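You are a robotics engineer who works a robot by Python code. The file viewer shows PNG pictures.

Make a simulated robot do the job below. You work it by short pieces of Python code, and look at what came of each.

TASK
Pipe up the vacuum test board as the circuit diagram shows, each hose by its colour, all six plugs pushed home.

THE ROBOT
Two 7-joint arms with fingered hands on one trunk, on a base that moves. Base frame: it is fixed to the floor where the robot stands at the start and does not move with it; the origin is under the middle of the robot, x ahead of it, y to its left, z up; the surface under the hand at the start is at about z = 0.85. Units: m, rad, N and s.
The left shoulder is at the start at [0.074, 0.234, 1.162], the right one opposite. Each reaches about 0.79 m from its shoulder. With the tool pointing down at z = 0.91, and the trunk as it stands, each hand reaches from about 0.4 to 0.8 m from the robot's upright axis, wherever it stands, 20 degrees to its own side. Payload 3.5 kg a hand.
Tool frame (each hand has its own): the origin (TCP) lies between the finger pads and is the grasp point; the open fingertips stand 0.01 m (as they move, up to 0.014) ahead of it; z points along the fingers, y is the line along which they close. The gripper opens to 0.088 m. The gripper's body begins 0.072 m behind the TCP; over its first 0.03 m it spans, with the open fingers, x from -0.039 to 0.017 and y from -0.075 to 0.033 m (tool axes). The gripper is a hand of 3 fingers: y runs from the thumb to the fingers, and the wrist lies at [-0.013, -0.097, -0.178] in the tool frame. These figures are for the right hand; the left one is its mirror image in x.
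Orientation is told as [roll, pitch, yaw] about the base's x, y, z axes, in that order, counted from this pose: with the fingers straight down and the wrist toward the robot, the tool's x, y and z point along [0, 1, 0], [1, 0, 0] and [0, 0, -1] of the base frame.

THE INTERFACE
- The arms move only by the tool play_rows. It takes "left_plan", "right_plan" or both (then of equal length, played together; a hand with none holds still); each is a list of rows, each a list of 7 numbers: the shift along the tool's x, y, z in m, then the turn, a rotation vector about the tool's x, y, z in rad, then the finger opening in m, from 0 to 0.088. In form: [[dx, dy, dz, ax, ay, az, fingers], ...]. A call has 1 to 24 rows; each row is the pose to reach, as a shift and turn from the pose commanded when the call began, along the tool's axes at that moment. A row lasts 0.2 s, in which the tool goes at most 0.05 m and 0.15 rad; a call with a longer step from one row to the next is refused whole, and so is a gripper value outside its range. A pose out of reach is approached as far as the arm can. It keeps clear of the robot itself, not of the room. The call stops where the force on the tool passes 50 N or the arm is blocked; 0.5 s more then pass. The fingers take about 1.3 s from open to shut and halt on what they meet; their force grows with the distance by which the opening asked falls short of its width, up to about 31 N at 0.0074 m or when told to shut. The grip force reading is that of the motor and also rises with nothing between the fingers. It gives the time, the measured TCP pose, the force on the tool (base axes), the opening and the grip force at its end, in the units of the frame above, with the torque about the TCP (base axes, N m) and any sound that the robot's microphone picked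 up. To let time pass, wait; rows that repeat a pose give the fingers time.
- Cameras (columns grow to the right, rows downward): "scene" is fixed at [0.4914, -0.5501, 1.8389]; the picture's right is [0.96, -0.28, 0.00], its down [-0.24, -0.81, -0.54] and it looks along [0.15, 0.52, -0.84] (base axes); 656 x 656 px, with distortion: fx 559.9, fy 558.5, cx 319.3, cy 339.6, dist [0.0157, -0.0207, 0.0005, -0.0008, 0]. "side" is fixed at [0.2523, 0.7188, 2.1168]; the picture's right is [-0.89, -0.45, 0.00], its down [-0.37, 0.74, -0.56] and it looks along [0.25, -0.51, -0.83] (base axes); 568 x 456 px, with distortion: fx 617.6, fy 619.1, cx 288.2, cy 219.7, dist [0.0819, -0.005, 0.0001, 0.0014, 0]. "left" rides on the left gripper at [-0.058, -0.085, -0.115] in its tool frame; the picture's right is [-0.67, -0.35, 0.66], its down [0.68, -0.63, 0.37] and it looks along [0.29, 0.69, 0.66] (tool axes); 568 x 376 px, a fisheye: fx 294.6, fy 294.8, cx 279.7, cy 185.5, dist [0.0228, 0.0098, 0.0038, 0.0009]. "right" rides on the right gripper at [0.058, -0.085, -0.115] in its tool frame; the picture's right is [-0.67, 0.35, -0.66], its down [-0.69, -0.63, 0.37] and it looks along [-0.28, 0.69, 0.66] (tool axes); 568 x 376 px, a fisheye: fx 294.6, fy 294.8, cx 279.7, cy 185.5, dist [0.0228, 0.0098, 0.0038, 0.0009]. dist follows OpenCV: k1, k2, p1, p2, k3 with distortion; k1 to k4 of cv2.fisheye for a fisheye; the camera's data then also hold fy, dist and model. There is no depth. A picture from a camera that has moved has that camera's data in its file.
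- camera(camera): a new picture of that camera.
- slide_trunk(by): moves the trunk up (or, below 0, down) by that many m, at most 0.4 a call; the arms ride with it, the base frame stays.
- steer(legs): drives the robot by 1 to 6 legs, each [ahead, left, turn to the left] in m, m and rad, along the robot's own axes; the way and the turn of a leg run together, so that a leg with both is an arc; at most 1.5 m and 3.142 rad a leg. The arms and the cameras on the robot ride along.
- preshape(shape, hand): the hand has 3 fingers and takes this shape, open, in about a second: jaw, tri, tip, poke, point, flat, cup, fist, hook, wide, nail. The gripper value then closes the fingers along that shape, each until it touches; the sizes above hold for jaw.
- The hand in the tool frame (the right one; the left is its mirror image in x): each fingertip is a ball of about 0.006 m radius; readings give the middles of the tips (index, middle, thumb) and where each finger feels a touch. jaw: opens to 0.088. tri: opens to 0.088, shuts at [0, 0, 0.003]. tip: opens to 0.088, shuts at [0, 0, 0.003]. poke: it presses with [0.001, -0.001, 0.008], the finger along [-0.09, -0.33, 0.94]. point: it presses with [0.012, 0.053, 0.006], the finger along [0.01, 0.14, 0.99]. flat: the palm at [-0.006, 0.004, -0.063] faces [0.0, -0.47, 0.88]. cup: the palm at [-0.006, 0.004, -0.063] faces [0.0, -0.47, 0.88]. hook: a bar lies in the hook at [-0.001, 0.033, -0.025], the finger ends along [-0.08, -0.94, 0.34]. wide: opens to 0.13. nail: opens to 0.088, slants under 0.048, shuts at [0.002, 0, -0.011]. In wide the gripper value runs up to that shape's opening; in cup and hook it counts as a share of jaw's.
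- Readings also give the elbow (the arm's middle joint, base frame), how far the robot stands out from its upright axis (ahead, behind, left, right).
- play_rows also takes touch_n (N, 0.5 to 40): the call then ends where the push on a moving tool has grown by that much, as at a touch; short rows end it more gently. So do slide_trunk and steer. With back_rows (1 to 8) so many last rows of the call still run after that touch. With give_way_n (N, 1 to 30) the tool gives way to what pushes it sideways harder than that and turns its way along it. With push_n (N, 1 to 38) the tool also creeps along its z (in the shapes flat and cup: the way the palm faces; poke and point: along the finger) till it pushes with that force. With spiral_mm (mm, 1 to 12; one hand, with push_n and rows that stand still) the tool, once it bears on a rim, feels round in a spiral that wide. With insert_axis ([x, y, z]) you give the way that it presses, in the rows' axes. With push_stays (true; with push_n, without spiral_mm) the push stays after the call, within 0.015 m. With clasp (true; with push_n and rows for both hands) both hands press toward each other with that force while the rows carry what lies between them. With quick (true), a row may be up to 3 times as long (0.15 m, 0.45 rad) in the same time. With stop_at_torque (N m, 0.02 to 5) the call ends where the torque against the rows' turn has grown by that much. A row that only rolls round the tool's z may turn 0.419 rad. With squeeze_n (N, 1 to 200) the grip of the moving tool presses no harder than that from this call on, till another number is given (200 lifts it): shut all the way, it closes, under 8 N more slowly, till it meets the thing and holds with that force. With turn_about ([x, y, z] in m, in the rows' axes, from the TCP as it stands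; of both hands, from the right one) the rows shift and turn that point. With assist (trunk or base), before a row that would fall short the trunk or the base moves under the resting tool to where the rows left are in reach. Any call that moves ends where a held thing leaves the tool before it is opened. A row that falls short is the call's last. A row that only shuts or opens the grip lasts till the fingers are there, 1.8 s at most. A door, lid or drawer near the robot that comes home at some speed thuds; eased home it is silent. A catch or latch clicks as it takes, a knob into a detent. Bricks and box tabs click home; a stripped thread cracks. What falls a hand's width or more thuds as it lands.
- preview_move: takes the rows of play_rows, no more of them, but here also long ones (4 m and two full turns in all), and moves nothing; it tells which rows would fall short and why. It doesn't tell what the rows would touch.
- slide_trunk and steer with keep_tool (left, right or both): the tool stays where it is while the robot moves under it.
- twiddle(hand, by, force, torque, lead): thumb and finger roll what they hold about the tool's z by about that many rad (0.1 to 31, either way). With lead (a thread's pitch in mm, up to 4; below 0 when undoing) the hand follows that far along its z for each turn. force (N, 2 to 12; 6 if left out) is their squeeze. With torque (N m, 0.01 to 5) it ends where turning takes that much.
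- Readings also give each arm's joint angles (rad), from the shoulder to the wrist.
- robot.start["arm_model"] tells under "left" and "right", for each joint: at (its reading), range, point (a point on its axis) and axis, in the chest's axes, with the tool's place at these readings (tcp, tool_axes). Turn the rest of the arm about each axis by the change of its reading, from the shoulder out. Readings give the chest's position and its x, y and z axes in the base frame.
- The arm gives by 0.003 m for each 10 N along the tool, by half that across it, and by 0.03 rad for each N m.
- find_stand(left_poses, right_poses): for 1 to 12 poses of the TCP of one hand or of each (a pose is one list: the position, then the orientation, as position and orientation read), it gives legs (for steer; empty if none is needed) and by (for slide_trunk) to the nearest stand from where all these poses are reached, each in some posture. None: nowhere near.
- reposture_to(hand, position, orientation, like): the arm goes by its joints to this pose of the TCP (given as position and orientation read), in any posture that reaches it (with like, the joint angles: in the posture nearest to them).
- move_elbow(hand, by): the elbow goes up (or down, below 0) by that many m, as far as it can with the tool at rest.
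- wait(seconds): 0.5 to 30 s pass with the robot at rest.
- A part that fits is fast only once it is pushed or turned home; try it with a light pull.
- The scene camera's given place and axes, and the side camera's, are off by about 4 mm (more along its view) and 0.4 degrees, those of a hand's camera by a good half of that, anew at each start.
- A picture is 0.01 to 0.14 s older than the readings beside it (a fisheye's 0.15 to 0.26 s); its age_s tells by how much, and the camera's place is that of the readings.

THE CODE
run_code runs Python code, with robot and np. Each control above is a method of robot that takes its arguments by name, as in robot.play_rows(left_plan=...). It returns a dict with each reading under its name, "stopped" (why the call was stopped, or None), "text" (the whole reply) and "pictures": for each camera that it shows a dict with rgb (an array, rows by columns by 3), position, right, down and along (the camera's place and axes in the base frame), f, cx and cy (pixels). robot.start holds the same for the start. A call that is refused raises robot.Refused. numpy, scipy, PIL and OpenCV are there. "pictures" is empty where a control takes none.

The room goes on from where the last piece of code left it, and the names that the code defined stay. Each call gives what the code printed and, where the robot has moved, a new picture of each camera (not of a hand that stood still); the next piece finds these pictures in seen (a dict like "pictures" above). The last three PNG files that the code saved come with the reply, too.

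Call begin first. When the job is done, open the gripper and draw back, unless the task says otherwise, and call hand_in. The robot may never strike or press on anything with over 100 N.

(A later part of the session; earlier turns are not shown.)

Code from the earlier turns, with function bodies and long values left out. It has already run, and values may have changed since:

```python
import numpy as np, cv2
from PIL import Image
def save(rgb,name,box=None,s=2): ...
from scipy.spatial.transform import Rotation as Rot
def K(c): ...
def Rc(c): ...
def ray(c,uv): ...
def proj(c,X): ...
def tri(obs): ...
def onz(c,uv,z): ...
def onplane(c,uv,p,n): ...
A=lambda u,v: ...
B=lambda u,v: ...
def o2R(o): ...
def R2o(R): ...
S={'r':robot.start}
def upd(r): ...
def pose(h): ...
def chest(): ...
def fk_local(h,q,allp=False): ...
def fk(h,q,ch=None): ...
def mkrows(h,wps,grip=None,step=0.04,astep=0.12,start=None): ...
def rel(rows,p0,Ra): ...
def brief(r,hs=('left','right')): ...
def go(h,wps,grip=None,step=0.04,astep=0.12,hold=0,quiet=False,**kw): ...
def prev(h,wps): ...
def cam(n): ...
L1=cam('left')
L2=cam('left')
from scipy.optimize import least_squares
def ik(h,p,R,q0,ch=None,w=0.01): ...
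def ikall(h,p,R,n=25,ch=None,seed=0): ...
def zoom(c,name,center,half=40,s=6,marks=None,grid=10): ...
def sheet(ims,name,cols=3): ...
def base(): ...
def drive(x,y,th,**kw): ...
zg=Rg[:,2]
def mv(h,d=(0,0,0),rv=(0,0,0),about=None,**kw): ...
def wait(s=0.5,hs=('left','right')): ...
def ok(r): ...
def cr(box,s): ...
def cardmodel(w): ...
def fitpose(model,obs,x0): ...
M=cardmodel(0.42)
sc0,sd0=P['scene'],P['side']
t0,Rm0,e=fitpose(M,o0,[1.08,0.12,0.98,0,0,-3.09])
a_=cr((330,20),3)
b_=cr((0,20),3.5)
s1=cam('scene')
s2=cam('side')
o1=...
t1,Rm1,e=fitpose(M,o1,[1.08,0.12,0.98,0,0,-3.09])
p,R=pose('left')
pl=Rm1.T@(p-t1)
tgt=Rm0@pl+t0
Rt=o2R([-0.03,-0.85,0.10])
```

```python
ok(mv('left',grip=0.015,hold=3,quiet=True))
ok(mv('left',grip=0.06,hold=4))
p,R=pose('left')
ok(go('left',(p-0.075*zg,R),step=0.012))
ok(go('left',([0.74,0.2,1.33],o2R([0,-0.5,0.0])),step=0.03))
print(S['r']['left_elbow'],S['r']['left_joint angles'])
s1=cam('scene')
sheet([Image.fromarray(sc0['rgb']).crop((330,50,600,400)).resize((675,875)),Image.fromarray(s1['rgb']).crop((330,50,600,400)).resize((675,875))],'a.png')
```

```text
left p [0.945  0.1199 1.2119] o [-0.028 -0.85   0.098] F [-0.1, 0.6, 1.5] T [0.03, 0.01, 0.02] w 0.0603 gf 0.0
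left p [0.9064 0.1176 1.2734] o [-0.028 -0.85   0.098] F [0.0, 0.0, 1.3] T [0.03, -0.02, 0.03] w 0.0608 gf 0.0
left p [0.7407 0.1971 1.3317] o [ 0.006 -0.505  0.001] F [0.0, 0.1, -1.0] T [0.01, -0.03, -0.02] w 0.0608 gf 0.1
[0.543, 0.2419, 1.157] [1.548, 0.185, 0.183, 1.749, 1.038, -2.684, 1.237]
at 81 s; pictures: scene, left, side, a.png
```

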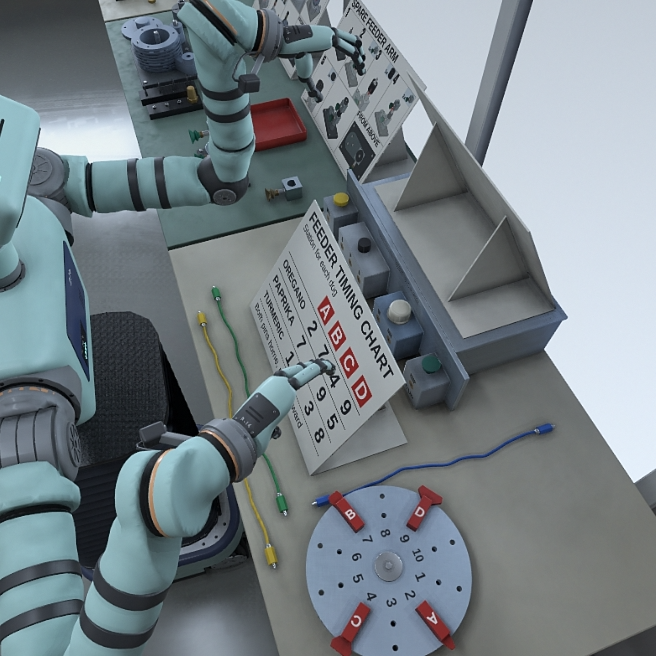

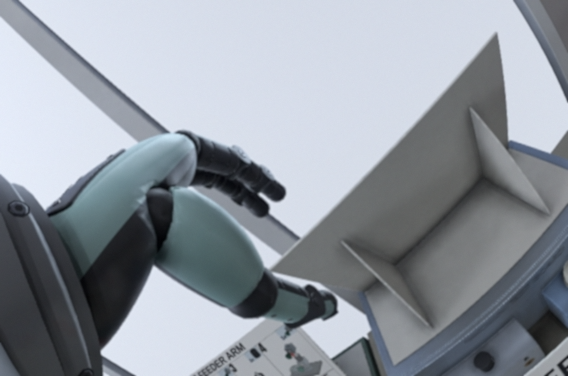

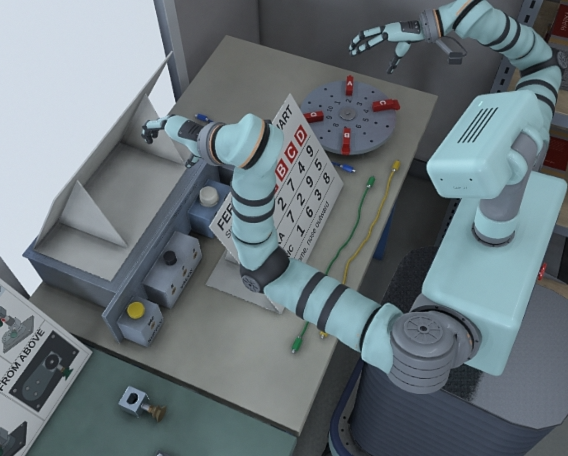

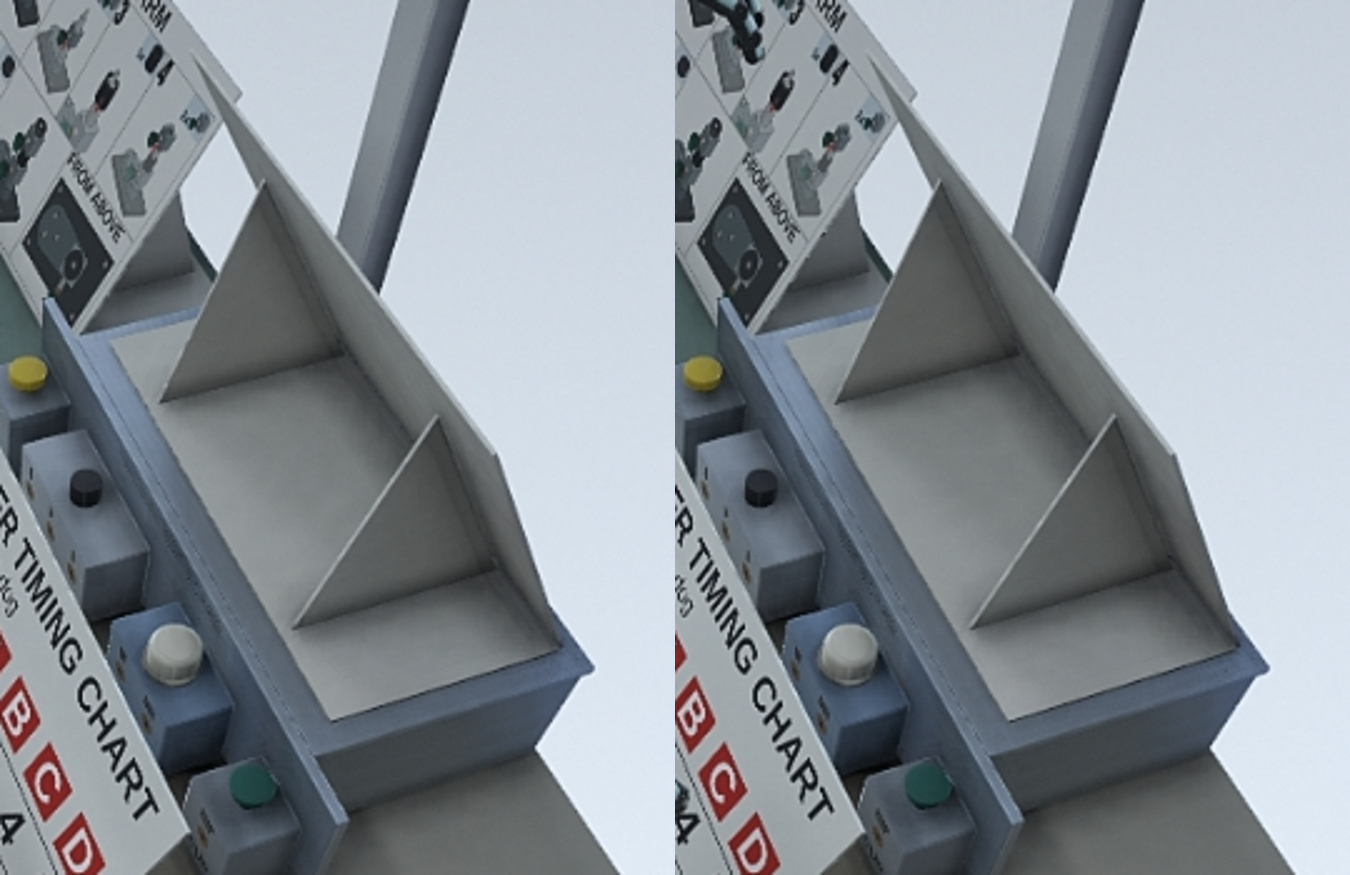

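```python
def st():
    r=S['r']; b=base()
    print('base',b,'chest',r['chest position'],'out',r['stands out'],'rightmost y',round(b[1]-r['stands out'][3],3))
    for h in ('left','right'): print(' ',h,np.array(r[h+'_position']),np.array(r[h+'_orientation']),'elb',r[h+'_elbow'],'q',r[h+'_joint angles'])
ok(upd(robot.move_elbow(hand='left',by=0.12))); st()
ok(drive(0.12,0.13,-0.016)); 
ok(drive(0.02,0.10,0.03)); st()
prev('left',[([0.48,0.2,1.1],o2R([0,0,0])),([0.46,0.19,0.93],o2R([0,0,0])),([0.445,0.17,0.858],o2R([0,0,0]))])
```

```text
base [ 0.174   0.0486 -0.016 ] chest [0.1807, 0.0469, 1.1705] out [0.611, 0.253, 0.462, 0.611] rightmost y -0.562
  left [0.7417 0.1978 1.3312] [ 0.007 -0.502  0.002] elb [0.4866, 0.4342, 1.2792] q [1.761, 1.016, -0.719, 1.763, 1.559, -1.99, 1.614]
  right [ 0.5543 -0.2551  1.2401] [ 0.005 -0.594  0.526] elb [0.2281, -0.4941, 1.1509] q [0.024, 1.456, 0.862, 2.276, 2.058, -1.18, 0.579]
base [0.1185, 0.129, -0.011] None chest [0.1233, 0.129, 1.1708]
base [0.023, 0.1009, 0.028] None chest [0.0248, 0.0992, 1.171]
base [0.023  0.1009 0.028 ] chest [0.0248, 0.0992, 1.171] out [0.609, 0.254, 0.463, 0.611] rightmost y -0.51
  left [0.5796 0.2729 1.3323] [-0.001 -0.504  0.042] elb [0.3172, 0.4978, 1.2754] q [1.754, 1.018, -0.716, 1.765, 1.555, -1.983, 1.613]
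  right [ 0.4095 -0.1867  1.2397] [ 0.006 -0.596  0.563] elb [0.0968, -0.4395, 1.1517] q [0.024, 1.456, 0.859, 2.276, 2.056, -1.178, 0.579]
every row is in reach
left fingertips at the last pose, as now bent (base frame): [[0.481, 0.165, 0.854], [0.481, 0.18, 0.854], [0.408, 0.17, 0.854]]
at 86 s; pictures: scene, right, left, side
```

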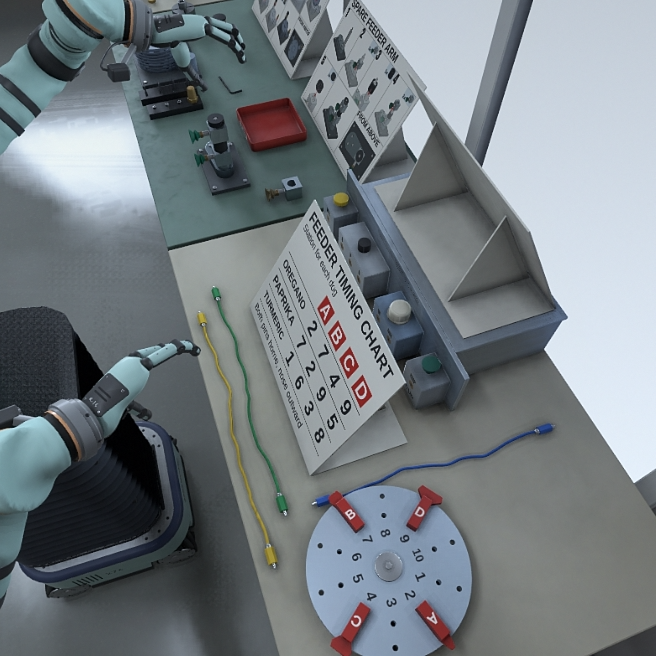

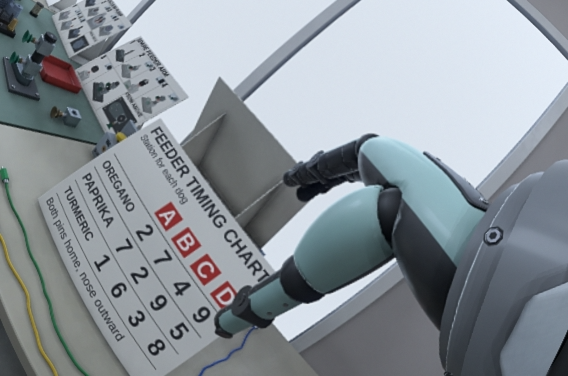

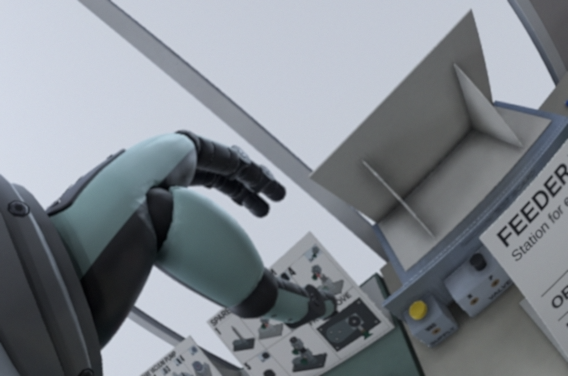

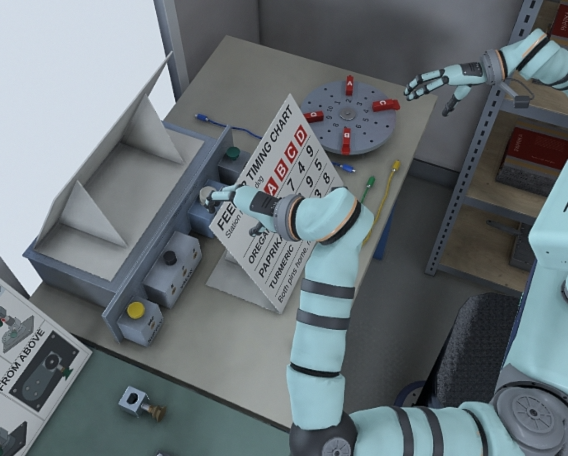

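```python
ok(go('left',[([0.48,0.22,1.15],o2R([0,0,0])),([0.455,0.20,0.93],o2R([0,0,0]))],grip=0.07))
V1=cam('left')
ok(go('left',([0.445,0.17,0.885],o2R([0,0,0])),step=0.02))
V2=cam('left')
st()
save(V1['rgb'],'a.png',None,2.2); save(V2['rgb'],'b.png',None,2.2)
```

```text
left p [0.4548 0.1991 0.9289] o [0.002 0.003 0.   ] F [0.0, -0.2, 0.2] T [0.02, -0.03, -0.01] w 0.0705 gf 0.1
left p [0.4471 0.17   0.8853] o [0.003 0.003 0.   ] F [0.2, 0.3, 0.5] T [-0.02, -0.01, -0.02] w 0.0705 gf 0.1
base [0.0234 0.101  0.03  ] chest [0.0267, 0.0993, 1.1703] out [0.491, 0.254, 0.417, 0.611] rightmost y -0.51
  left [0.4471 0.17   0.8853] [0.003 0.003 0.   ] elb [0.3299, 0.4693, 1.0695] q [1.154, 0.717, -1.26, 2.147, 1.173, -1.958, 2.224]
  right [ 0.4109 -0.1852  1.24  ] [ 0.003 -0.596  0.565] elb [0.0971, -0.4391, 1.1505] q [0.023, 1.456, 0.866, 2.278, 2.059, -1.182, 0.581]
at 90 s; pictures: scene, left, side, a.png, b.png
```

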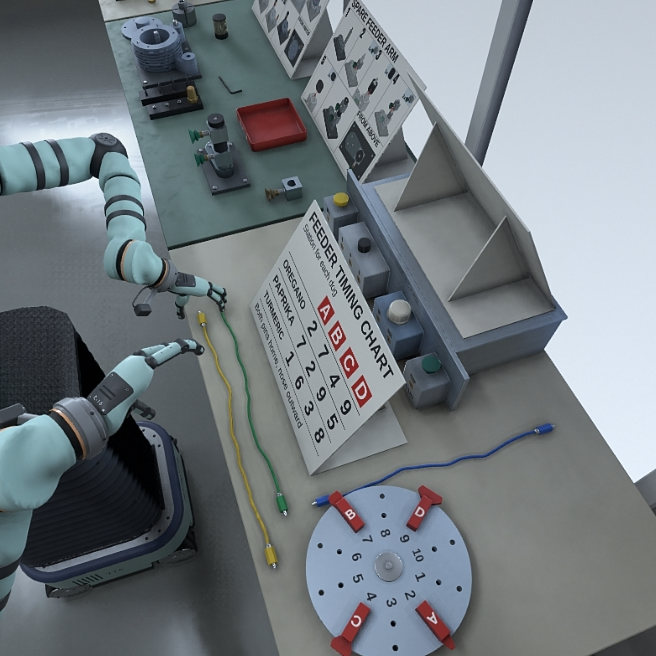

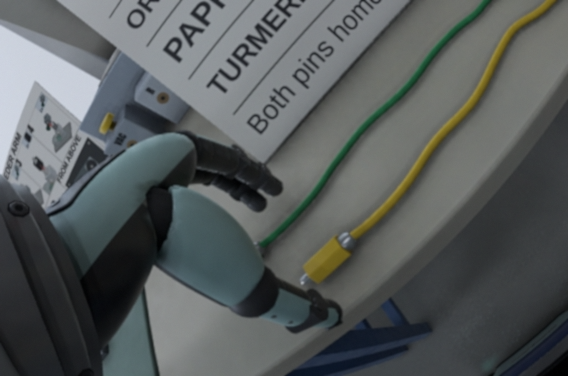

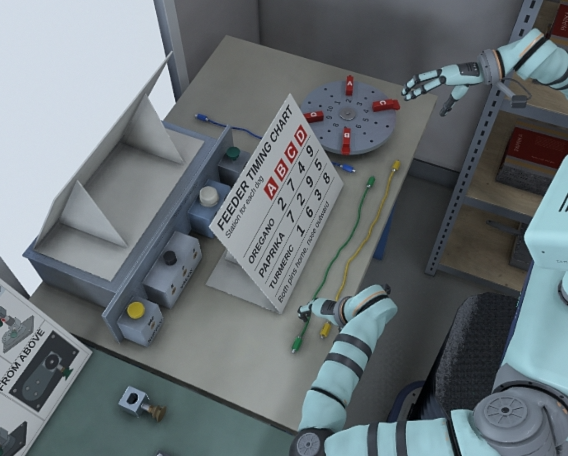

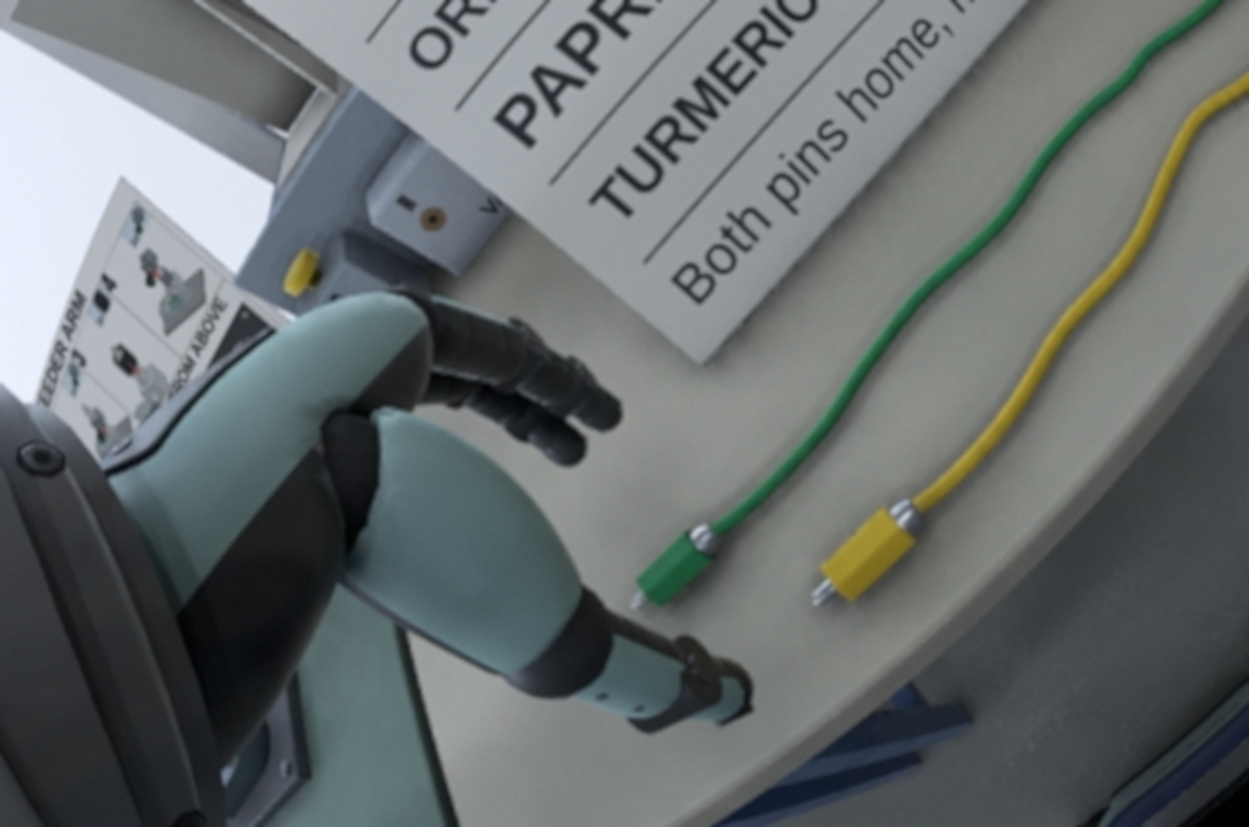

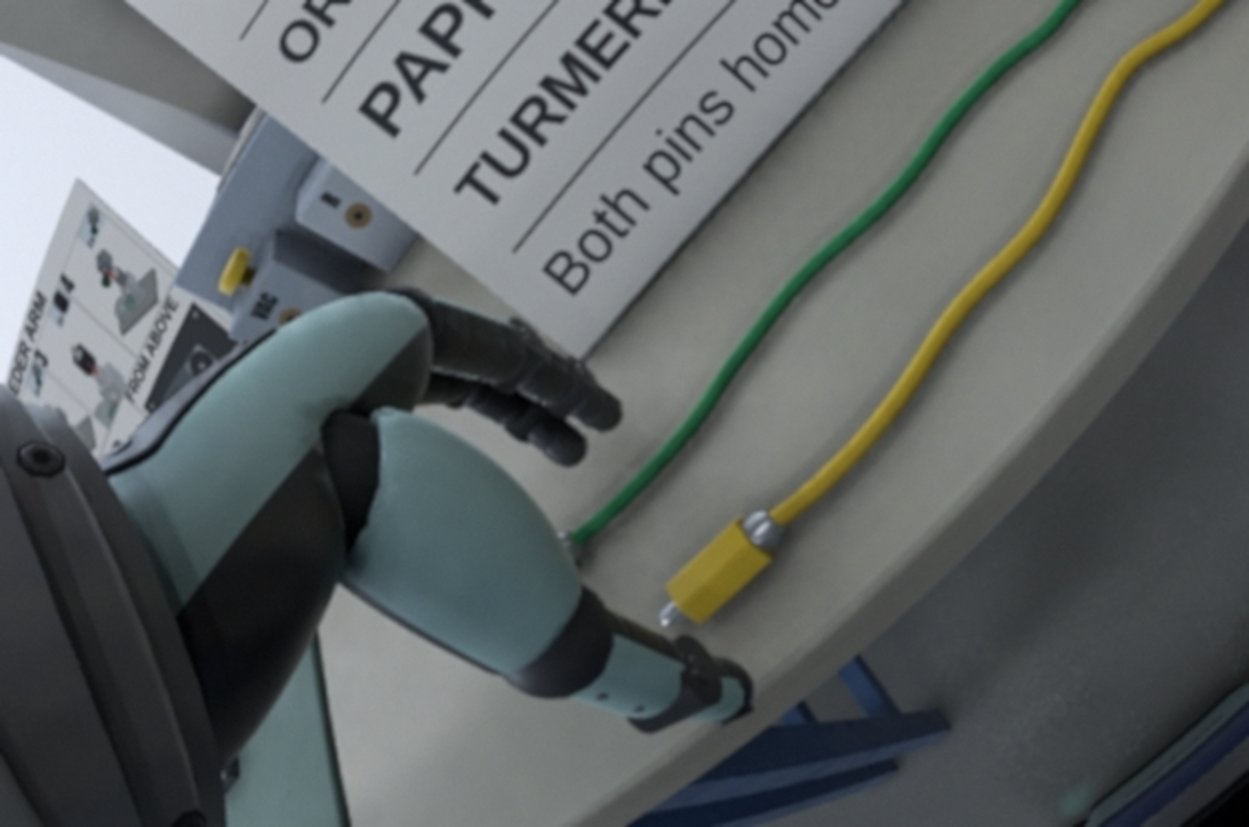

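```python
sheet([zoom(V1,None,(393,252),32,10),zoom(V2,None,(328,260),32,10),zoom(V1,None,(308,258),32,10),zoom(L2,None,(530,112),32,10)],'a.png',2)
```

```text
at 90 s; pictures: a.png
```

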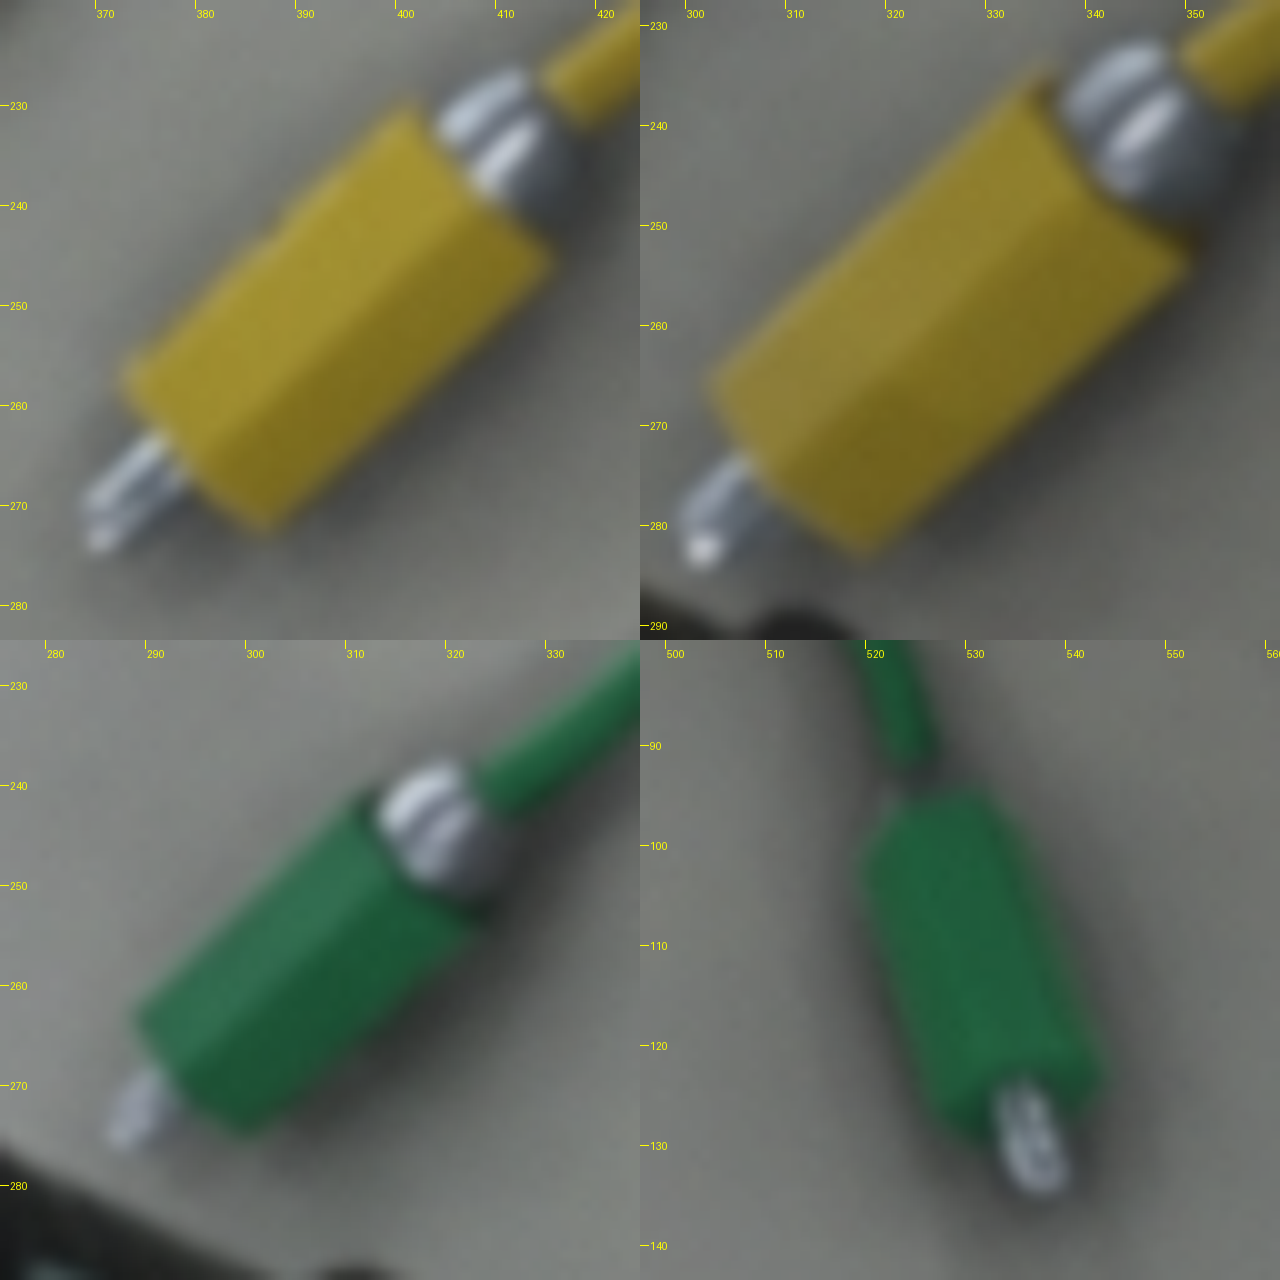

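```python
# plug frame: x to the nose, y left, z up
def boxc(L,W,H): return {(a,b,c):np.array([a*L/2,b*W/2,c*H/2]) for a in(-1,1) for b in(-1,1) for c in(-1,1)}
obs=[(V1,(-1,-1,1),(402,229)),(V1,(1,-1,1),(372,257)),(V1,(1,1,-1),(387,273.5)),(V1,(-1,1,-1),(416.3,245.5)),(V1,(-1,1,1),(408.5,239)),(V1,(1,1,1),(379,267.5)),
(V2,(-1,-1,1),(336,233.5)),(V2,(1,-1,1),(301.5,266)),(V2,(1,1,-1),(318,283.8)),(V2,(-1,1,-1),(352,252)),(V2,(-1,1,1),(342,246)),(V2,(1,1,1),(308,277))]
def f(x):
    R=Rot.from_euler('z',x[3]).as_matrix(); b=boxc(*x[4:7])
    return np.concatenate([proj(c,R@b[k]+x[:3])-uv for c,k,uv in obs])
s=least_squares(f,[0.445,0.17,0.856,1.57,0.03,0.012,0.012]); print(s.x,np.round(s.fun,1))
x=s.x; R=Rot.from_euler('z',x[3]).as_matrix()
for c,uv in ((V1,(369.5,274.5)),(V2,(300.5,283.5))): print('tip',R.T@(onz(c,uv,x[2])-x[:3]))
print(tri([(V1,(369.5,274.5)),(V2,(300.5,283.5))]))
print('chart BL',tri([(V1,(320,166)),(V2,(266,163)),(L2,(455.5,83.5)),(L1,(410,132))]))
print('R port',tri([(V1,(196.5,99)),(V2,(162.5,97.5))]))
```

```text
[0.4448 0.1732 0.8501 1.6126 0.0289 0.0099 0.013 ] [-0.1  0.8 -0.9  1.6 -1.  -1.8 -0.  -1.4  2.3  1.1  0.   1.8 -2.1  1.  -0.7 -0.5  1.7 -3.2  0.9 -1.   0.3  0.6 -0.3  0.9]
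tip [0.0238 0.0006 0.    ]
tip [0.0241 0.0009 0.    ]
(array([0.4426, 0.1968, 0.8509]), [0.00020982691856281937, 0.00020982691856289508])
chart BL (array([0.5501, 0.1784, 0.8515]), [0.001044058205859712, 0.0009972918931353046, 0.0016413211001696214, 0.0014913534307718793])
R port (array([0.7879, 0.2553, 0.8952]), [0.00021269904954491914, 0.00021269904954494438])
at 90 s; pictures: none, as the robot has not moved
```

```python
def shot(h):
    c=dict(cam(h)); c['tool']=pose(h); c['hand']=h; c['tips']=np.array(S['r'][h+'_fingertips']); return c
CAL={'left':[],'right':[]}
ok(go('left',([0.45,0.17,1.0],o2R([0,0,0])),quiet=True))
PL=[([0.48,0.10,1.0],[0,0,0]),([0.50,0.15,1.02],[0,0,-0.6]),([0.52,0.20,1.02],[0,0,-1.1]),([0.52,0.15,1.08],[0,-0.4,-0.5]),([0.52,0.08,1.08],[0.4,-0.2,0.0]),
    ([0.50,0.15,1.02],[-0.45,-0.2,-0.3]),([0.52,0.12,1.15],[0,0.25,-0.2]),([0.50,0.06,1.02],[0,-0.2,0.35]),([0.48,0.22,1.05],[-0.3,0.1,-0.8])]
prev('left',[(p,o2R(o)) for p,o in PL[:5]])
for p,o in PL:
    r=ok(go('left',(p,o2R(o)),quiet=True,hold=1))
    print(np.round(pose('left')[0]-p,3),r['left_elbow'])
    CAL['left'].append(shot('left'))
sheet([Image.fromarray(c['rgb']) for c in CAL['left']],'a.png',3)
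```

```text
every row is in reach
left fingertips at the last pose, as now bent (base frame): [[0.561, 0.079, 1.085], [0.56, 0.092, 1.091], [0.479, 0.084, 1.071]]
[ 0.001 -0.    -0.001] [0.376, 0.3992, 1.1476]
[-0.001  0.003  0.001] [0.339, 0.482, 1.1184]
[ 0.003 -0.     0.001] [0.3168, 0.5059, 1.1029]
[-0.001 -0.001  0.   ] [0.3249, 0.4908, 1.0848]
[-0.002  0.    -0.002] [0.3821, 0.3137, 1.223]
[0.    0.    0.001] [0.2896, 0.52, 1.0546]
[ 0.     0.002 -0.001] [0.3669, 0.3979, 1.259]
[-0.001  0.     0.002] [0.372, 0.3076, 1.2506]
[ 0.004 -0.003  0.001] [0.3042, 0.5418, 1.1667]
at 109 s; pictures: scene, left, side, a.png
```

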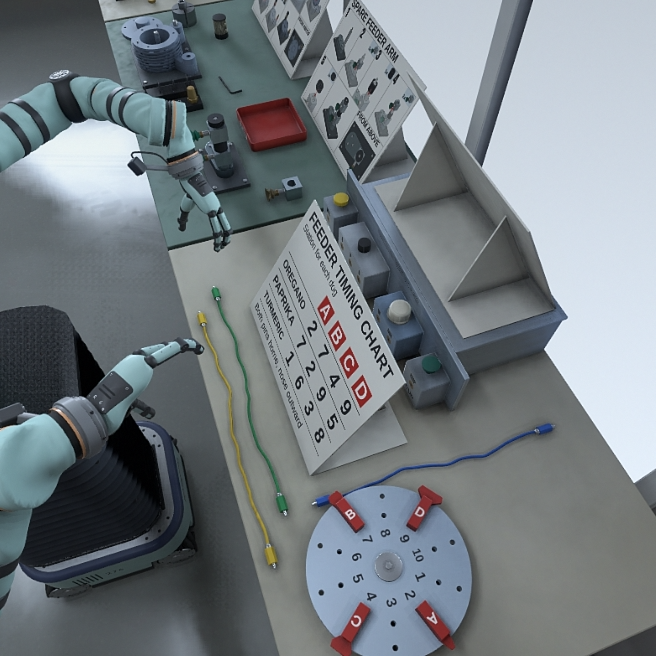

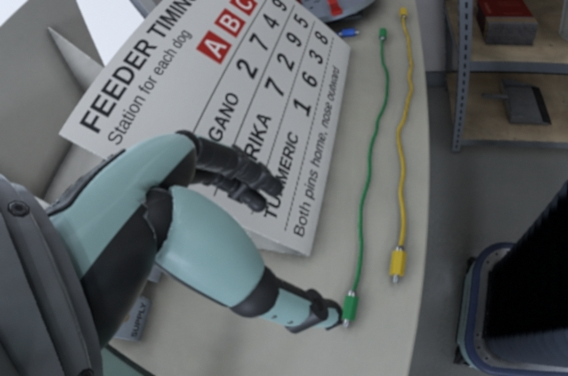

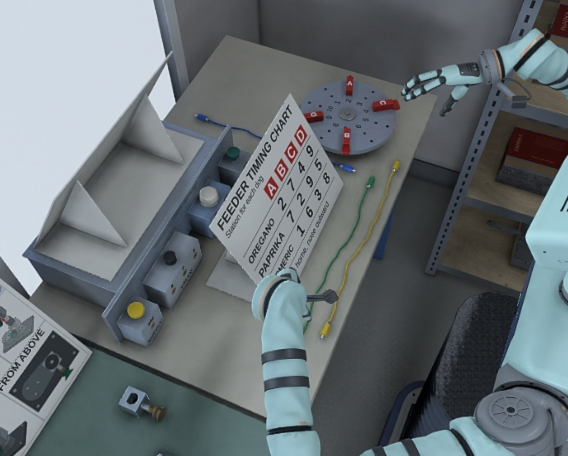

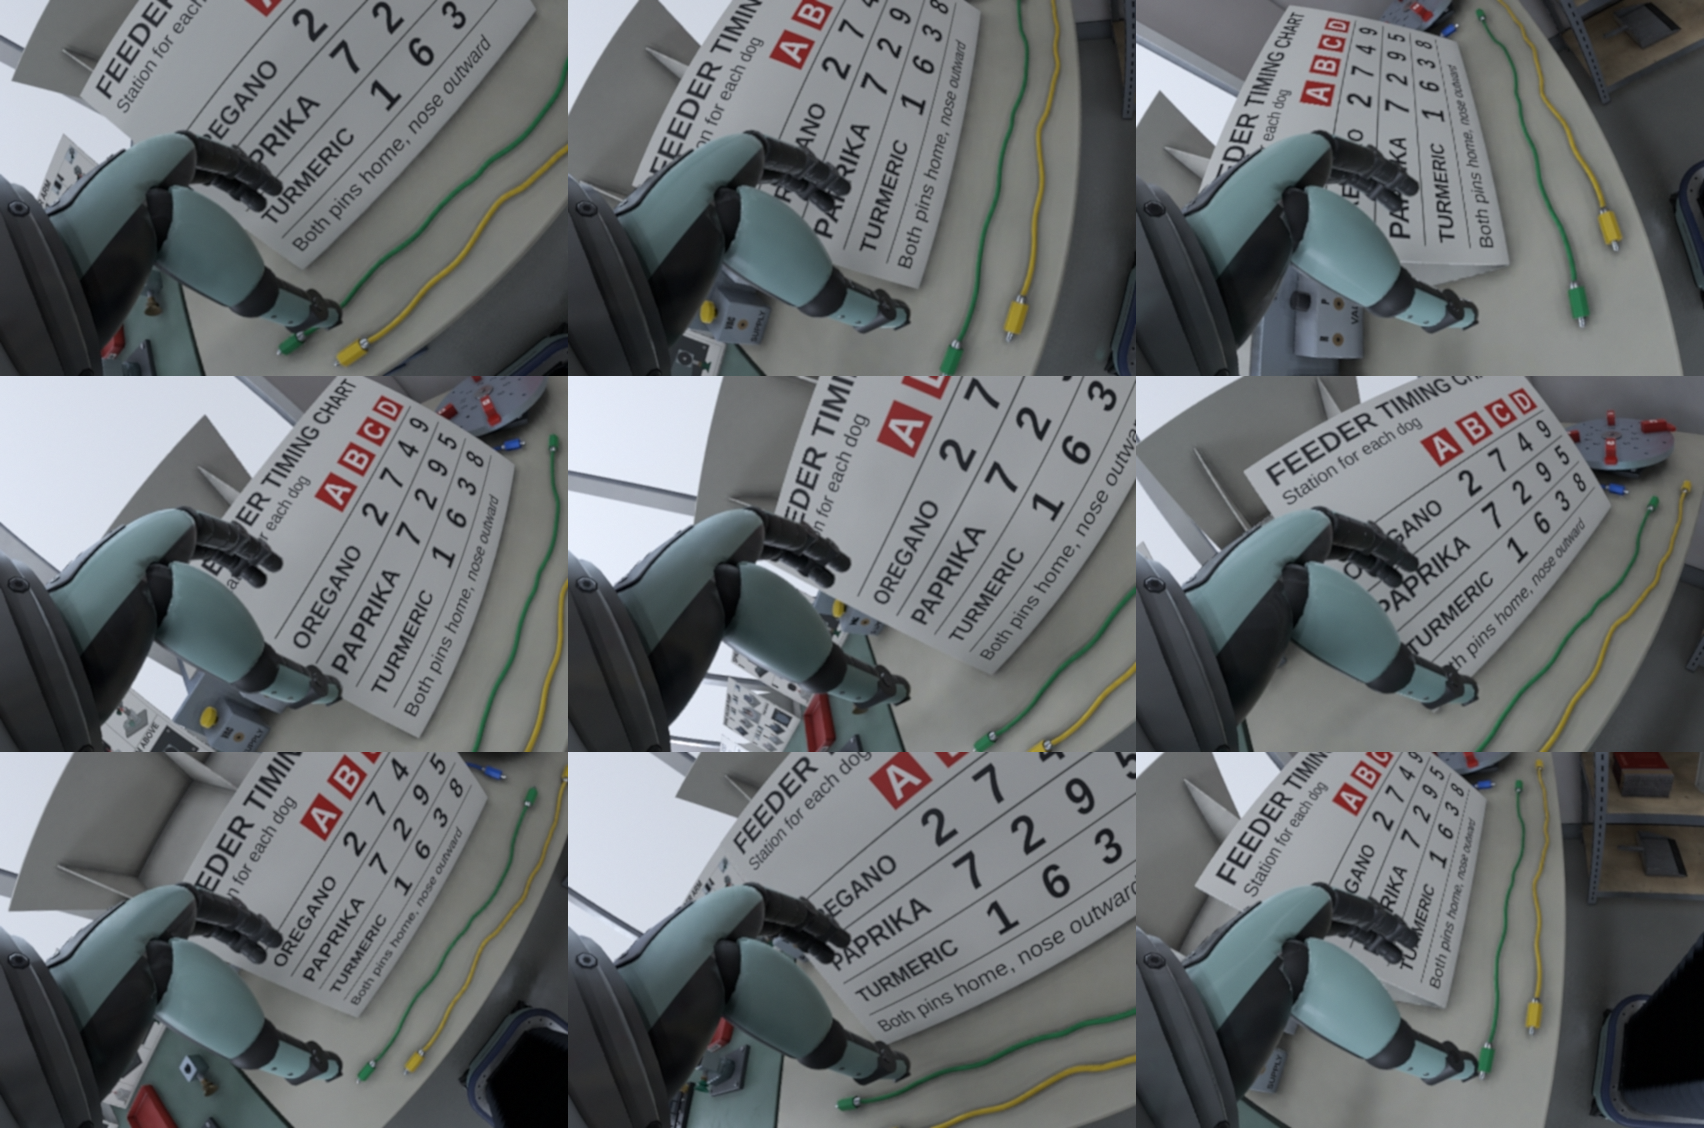

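```python
ok(go('left',([0.48,0.36,1.12],o2R([0,0,-0.5])),quiet=True))
PR=[([p[0]+0.01,0.0-p[1],p[2]+0.01],[-o[0],o[1],-o[2]]) for p,o in PL]
prev('right',[([0.48,-0.12,1.12],o2R([0,0,0.3]))]+[(p,o2R(o)) for p,o in PR[:5]])
ok(go('right',([0.48,-0.12,1.12],o2R([0,0,0.3])),grip=0.07,quiet=True)); st()
for p,o in PR:
    r=ok(go('right',(p,o2R(o)),quiet=True,hold=1))
    print(np.round(pose('right')[0]-p,3),r['right_elbow'],r['stands out'][3])
    CAL['right'].append(shot('right'))
st()
sheet([Image.fromarray(c['rgb']) for c in CAL['right']],'a.png',3)
```

```text
every row is in reach
right fingertips at the last pose, as now bent (base frame): [[0.578, -0.075, 1.095], [0.578, -0.089, 1.1], [0.481, -0.079, 1.078]]
base [0.0234 0.101  0.03  ] chest [0.0266, 0.1008, 1.1708] out [0.527, 0.254, 0.574, 0.506] rightmost y -0.405
  left [0.4774 0.3628 1.1172] [ 0.001 -0.001 -0.494] elb [0.1933, 0.6128, 1.2296] q [1.239, 1.543, -0.728, 2.072, 2.016, -1.391, 0.789]
  right [ 0.4793 -0.1185  1.12  ] [-0.002  0.001  0.302] elb [0.1645, -0.3246, 1.3823] q [-0.297, 2.429, 0.567, 2.066, 2.077, -0.759, 0.876]
[ 0.001 -0.002 -0.003] [0.242, -0.3037, 1.3422] 0.483
[-0.001  0.002  0.002] [0.2058, -0.3572, 1.3137] 0.543
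[-0.001  0.002  0.001] [0.2276, -0.3603, 1.2879] 0.539
[ 0.    -0.002 -0.001] [0.1772, -0.3254, 1.3798] 0.504
[ 0.    -0.062 -0.003] [0.1807, -0.3017, 1.395] 0.479
[ 0.002 -0.002  0.001] [0.1833, -0.3843, 1.2936] 0.566
[-0.001 -0.001  0.002] [0.2355, -0.2976, 1.356] 0.481
[ 0.005 -0.016  0.037] [0.2693, -0.3107, 1.3037] 0.488
[ 0. -0. -0.] [0.1984, -0.3802, 1.2829] 0.556
base [0.0234 0.101  0.028 ] chest [0.0274, 0.1006, 1.1701] out [0.527, 0.254, 0.574, 0.556] rightmost y -0.455
  left [0.4779 0.3621 1.1173] [ 0.001 -0.001 -0.494] elb [0.1953, 0.6129, 1.2313] q [1.241, 1.546, -0.726, 2.073, 2.018, -1.393, 0.789]
  right [ 0.49   -0.2203  1.0598] [0.286 0.099 0.793] elb [0.1984, -0.3802, 1.2829] q [-1.176, 2.234, 1.189, 1.522, 2.843, -1.213, -0.253]
at 127 s; pictures: scene, right, left, side, a.png
```

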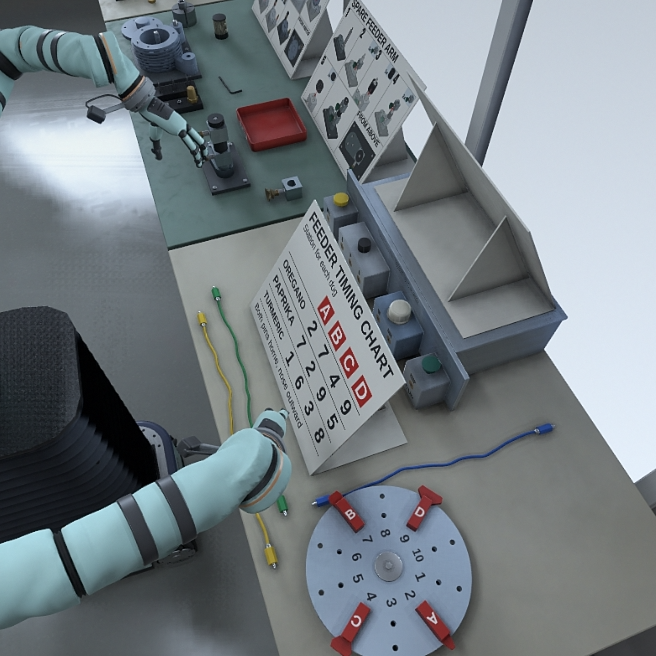

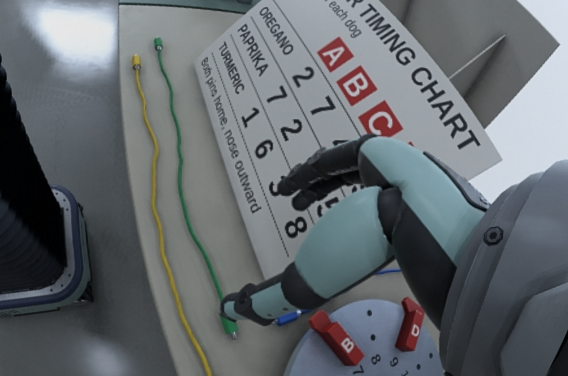

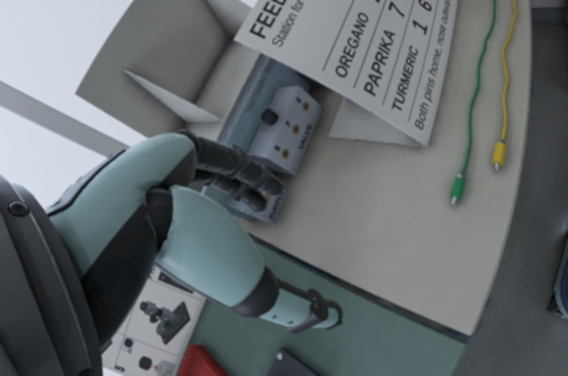

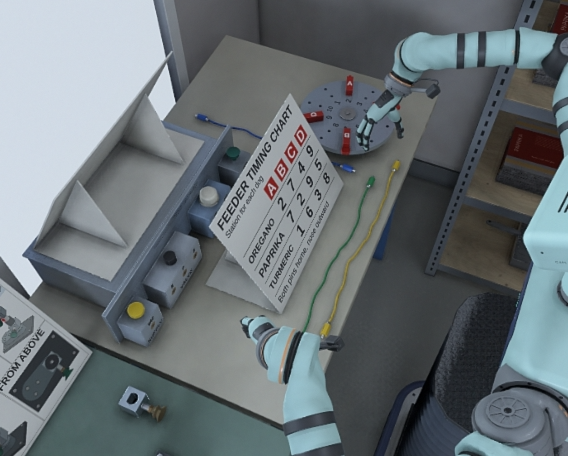

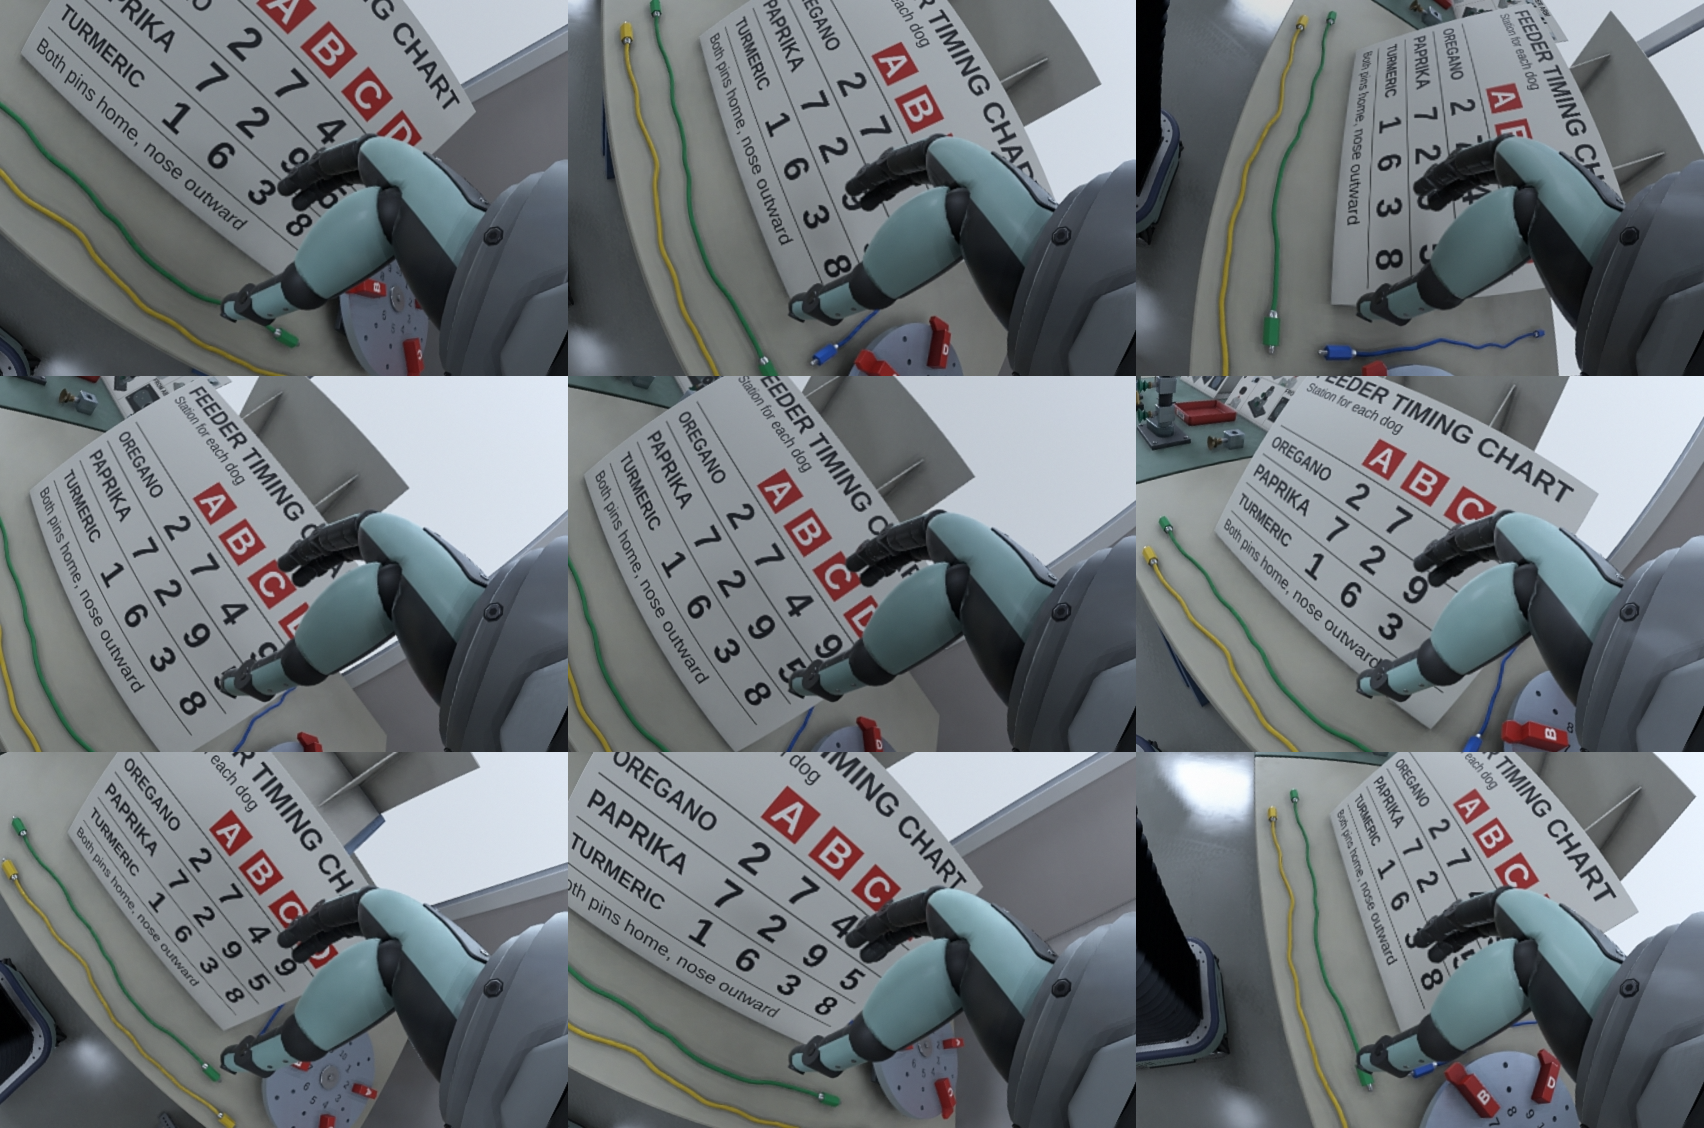

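```python
CO=np.array([0.5505,0.1785,0.852]); cu=np.array([np.sin(0.058),-np.cos(0.058),0]); cv_=np.array([0.5*np.cos(0.058),0.5*np.sin(0.058),0.866])
gu,gv=np.meshgrid(np.arange(400)*0.001,(300-np.arange(300))*0.001)
GX=CO+gu[...,None]*cu+gv[...,None]*cv_
def handmask(h):
    m=np.ones((376,568),np.uint8)
    if h=='left': poly=[(0,165),(45,200),(110,145),(180,122),(250,142),(292,180),(275,220),(255,225),(285,268),(350,295),(350,340),(290,345),(230,325),(160,285),(110,376),(0,376)]
    else: poly=[(568,150),(490,190),(440,145),(370,125),(300,155),(268,180),(290,215),(310,222),(280,262),(212,295),(212,335),(280,338),(330,310),(395,275),(440,376),(568,376)]
    cv2.fillPoly(m,[np.array(poly,np.int32)],0); return m
views=CAL['left']+CAL['right']
for c,h in ((V1,'left'),(V2,'left')):
    c=dict(c); c['hand']=h; views.append(c)
rect=[]
for c in views:
    uv=proj(c,GX.reshape(-1,3)).reshape(300,400,2).astype(np.float32)
    g=cv2.cvtColor(c['rgb'],cv2.COLOR_RGB2GRAY).astype(np.float32)
    rect.append((cv2.remap(g,uv[...,0],uv[...,1],cv2.INTER_CUBIC),cv2.remap(handmask(c['hand']),uv[...,0],uv[...,1],cv2.INTER_NEAREST,borderValue=0)))
ref,refm=rect[9+5]; ref2,refm2=rect[3]
OBS=[];LM=[]
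hs=13;sr=7
for v0 in range(28,280,22):
  for u0 in range(25,380,22):
    for (rf,rm) in (rect[14],rect[12],rect[3]):
        if rm[v0-hs:v0+hs+1,u0-hs:u0+hs+1].min()>0: break
    else: continue
    T=rf[v0-hs:v0+hs+1,u0-hs:u0+hs+1]
    gx=cv2.Sobel(T,cv2.CV_32F,1,0);gy=cv2.Sobel(T,cv2.CV_32F,0,1)
    ev=np.linalg.eigvalsh([[np.mean(gx*gx),np.mean(gx*gy)],[np.mean(gx*gy),np.mean(gy*gy)]])
    if ev[0]<1500: continue
    oo=[]
    for i,(im,m) in enumerate(rect):
        if m[v0-hs-sr:v0+hs+sr+1,u0-hs-sr:u0+hs+sr+1].min()==0: continue
        res=cv2.matchTemplate(im[v0-hs-sr:v0+hs+sr+1,u0-hs-sr:u0+hs+sr+1],T,cv2.TM_CCOEFF_NORMED)
        j,k=np.unravel_index(res.argmax(),res.shape)
        if res[j,k]<0.88 or not(0<j<2*sr and 0<k<2*sr): continue
        dj=0.5*(res[j-1,k]-res[j+1,k])/(res[j-1,k]-2*res[j,k]+res[j+1,k]); dk=0.5*(res[j,k-1]-res[j,k+1])/(res[j,k-1]-2*res[j,k]+res[j,k+1])
        X=CO+(u0+k-sr+dk)*0.001*cu+(300-(v0+j-sr+dj))*0.001*cv_
        oo.append((i,proj(views[i],X)))
    if len(oo)>=5:
        for i,uv in oo: OBS.append((i,len(LM),uv))
        LM.append([u0*0.001,(300-v0)*0.001])
print(len(LM),len(OBS),np.bincount([o[0] for o in OBS]))
def adj(c,x):
    # x: shift in camera axes, rotvec in camera axes
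    R=Rc(c); d=dict(c); d['position']=np.array(c['position'])+R.T@x[:3]; R2=Rot.from_rotvec(x[3:6]).as_matrix().T@R
    d['right'],d['down'],d['along']=R2; return d
nv=len(views);nl=len(LM); LM=np.array(LM); cn=np.cross(cu,cv_)
byv=[[(l,uv) for i,l,uv in OBS if i==k] for k in range(nv)]
def fcal(x,sp=0.0006,sa=0.002):
    he={'left':x[:6],'right':x[6:12]}; pl=x[12:15]; pv=x[15:15+6*nv].reshape(nv,6); lm=LM+x[15+6*nv:].reshape(nl,2)
    X=CO+lm[:,:1]*cu+lm[:,1:]*cv_+(pl[0]+pl[1]*(lm[:,:1]-.2)+pl[2]*(lm[:,1:]-.15))*cn
    out=[]
    for k,c in enumerate(views):
        if not byv[k]: continue
        d=adj(c,he[c['hand']]+pv[k]); ids=[l for l,_ in byv[k]]
        out.append(((np.atleast_2d(proj(d,X[ids]))-np.array([uv for _,uv in byv[k]]))/0.25).ravel())
    out.append((pv/np.array([sp]*3+[sa]*3)).ravel()); out.append(x[:12]/np.array(([0.0025]*3+[0.004]*3)*2))
    return np.concatenate(out)
s=least_squares(fcal,np.zeros(15+6*nv+2*nl),x_scale=0.001,loss='soft_l1',max_nfev=15)
x=s.x; print('left',x[:6],'right',x[6:12],'plane',x[12:15]); print('rms px',np.sqrt(np.mean(s.fun[:2*len(OBS)]**2))*.25)
print('per view sd',x[15:15+6*nv].reshape(nv,6).std(0))
cov=np.linalg.inv(s.jac.T@s.jac); print('sd',np.sqrt(np.diag(cov))[:12])
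HE={'left':x[:6].copy(),'right':x[6:12].copy()}
```

```text
111 1375 [ 51  70  14  96  75  46  88  67  56  58  77  81 105 104  93  96  81  83  20  14]
left [ 0.0012 -0.0004  0.0027 -0.002   0.0008 -0.0016] right [ 0.0001 -0.0003 -0.0049 -0.0001 -0.0004  0.0013] plane [0.0042 0.0003 0.0013]
rms px 0.09513449330920569
per view sd [0.0007 0.0009 0.0005 0.0007 0.001  0.0017]
sd [0.0007 0.0008 0.0008 0.0015 0.0015 0.0014 0.0008 0.0007 0.0009 0.0015 0.0014 0.0015]
at 127 s; pictures: none, as the robot has not moved
```

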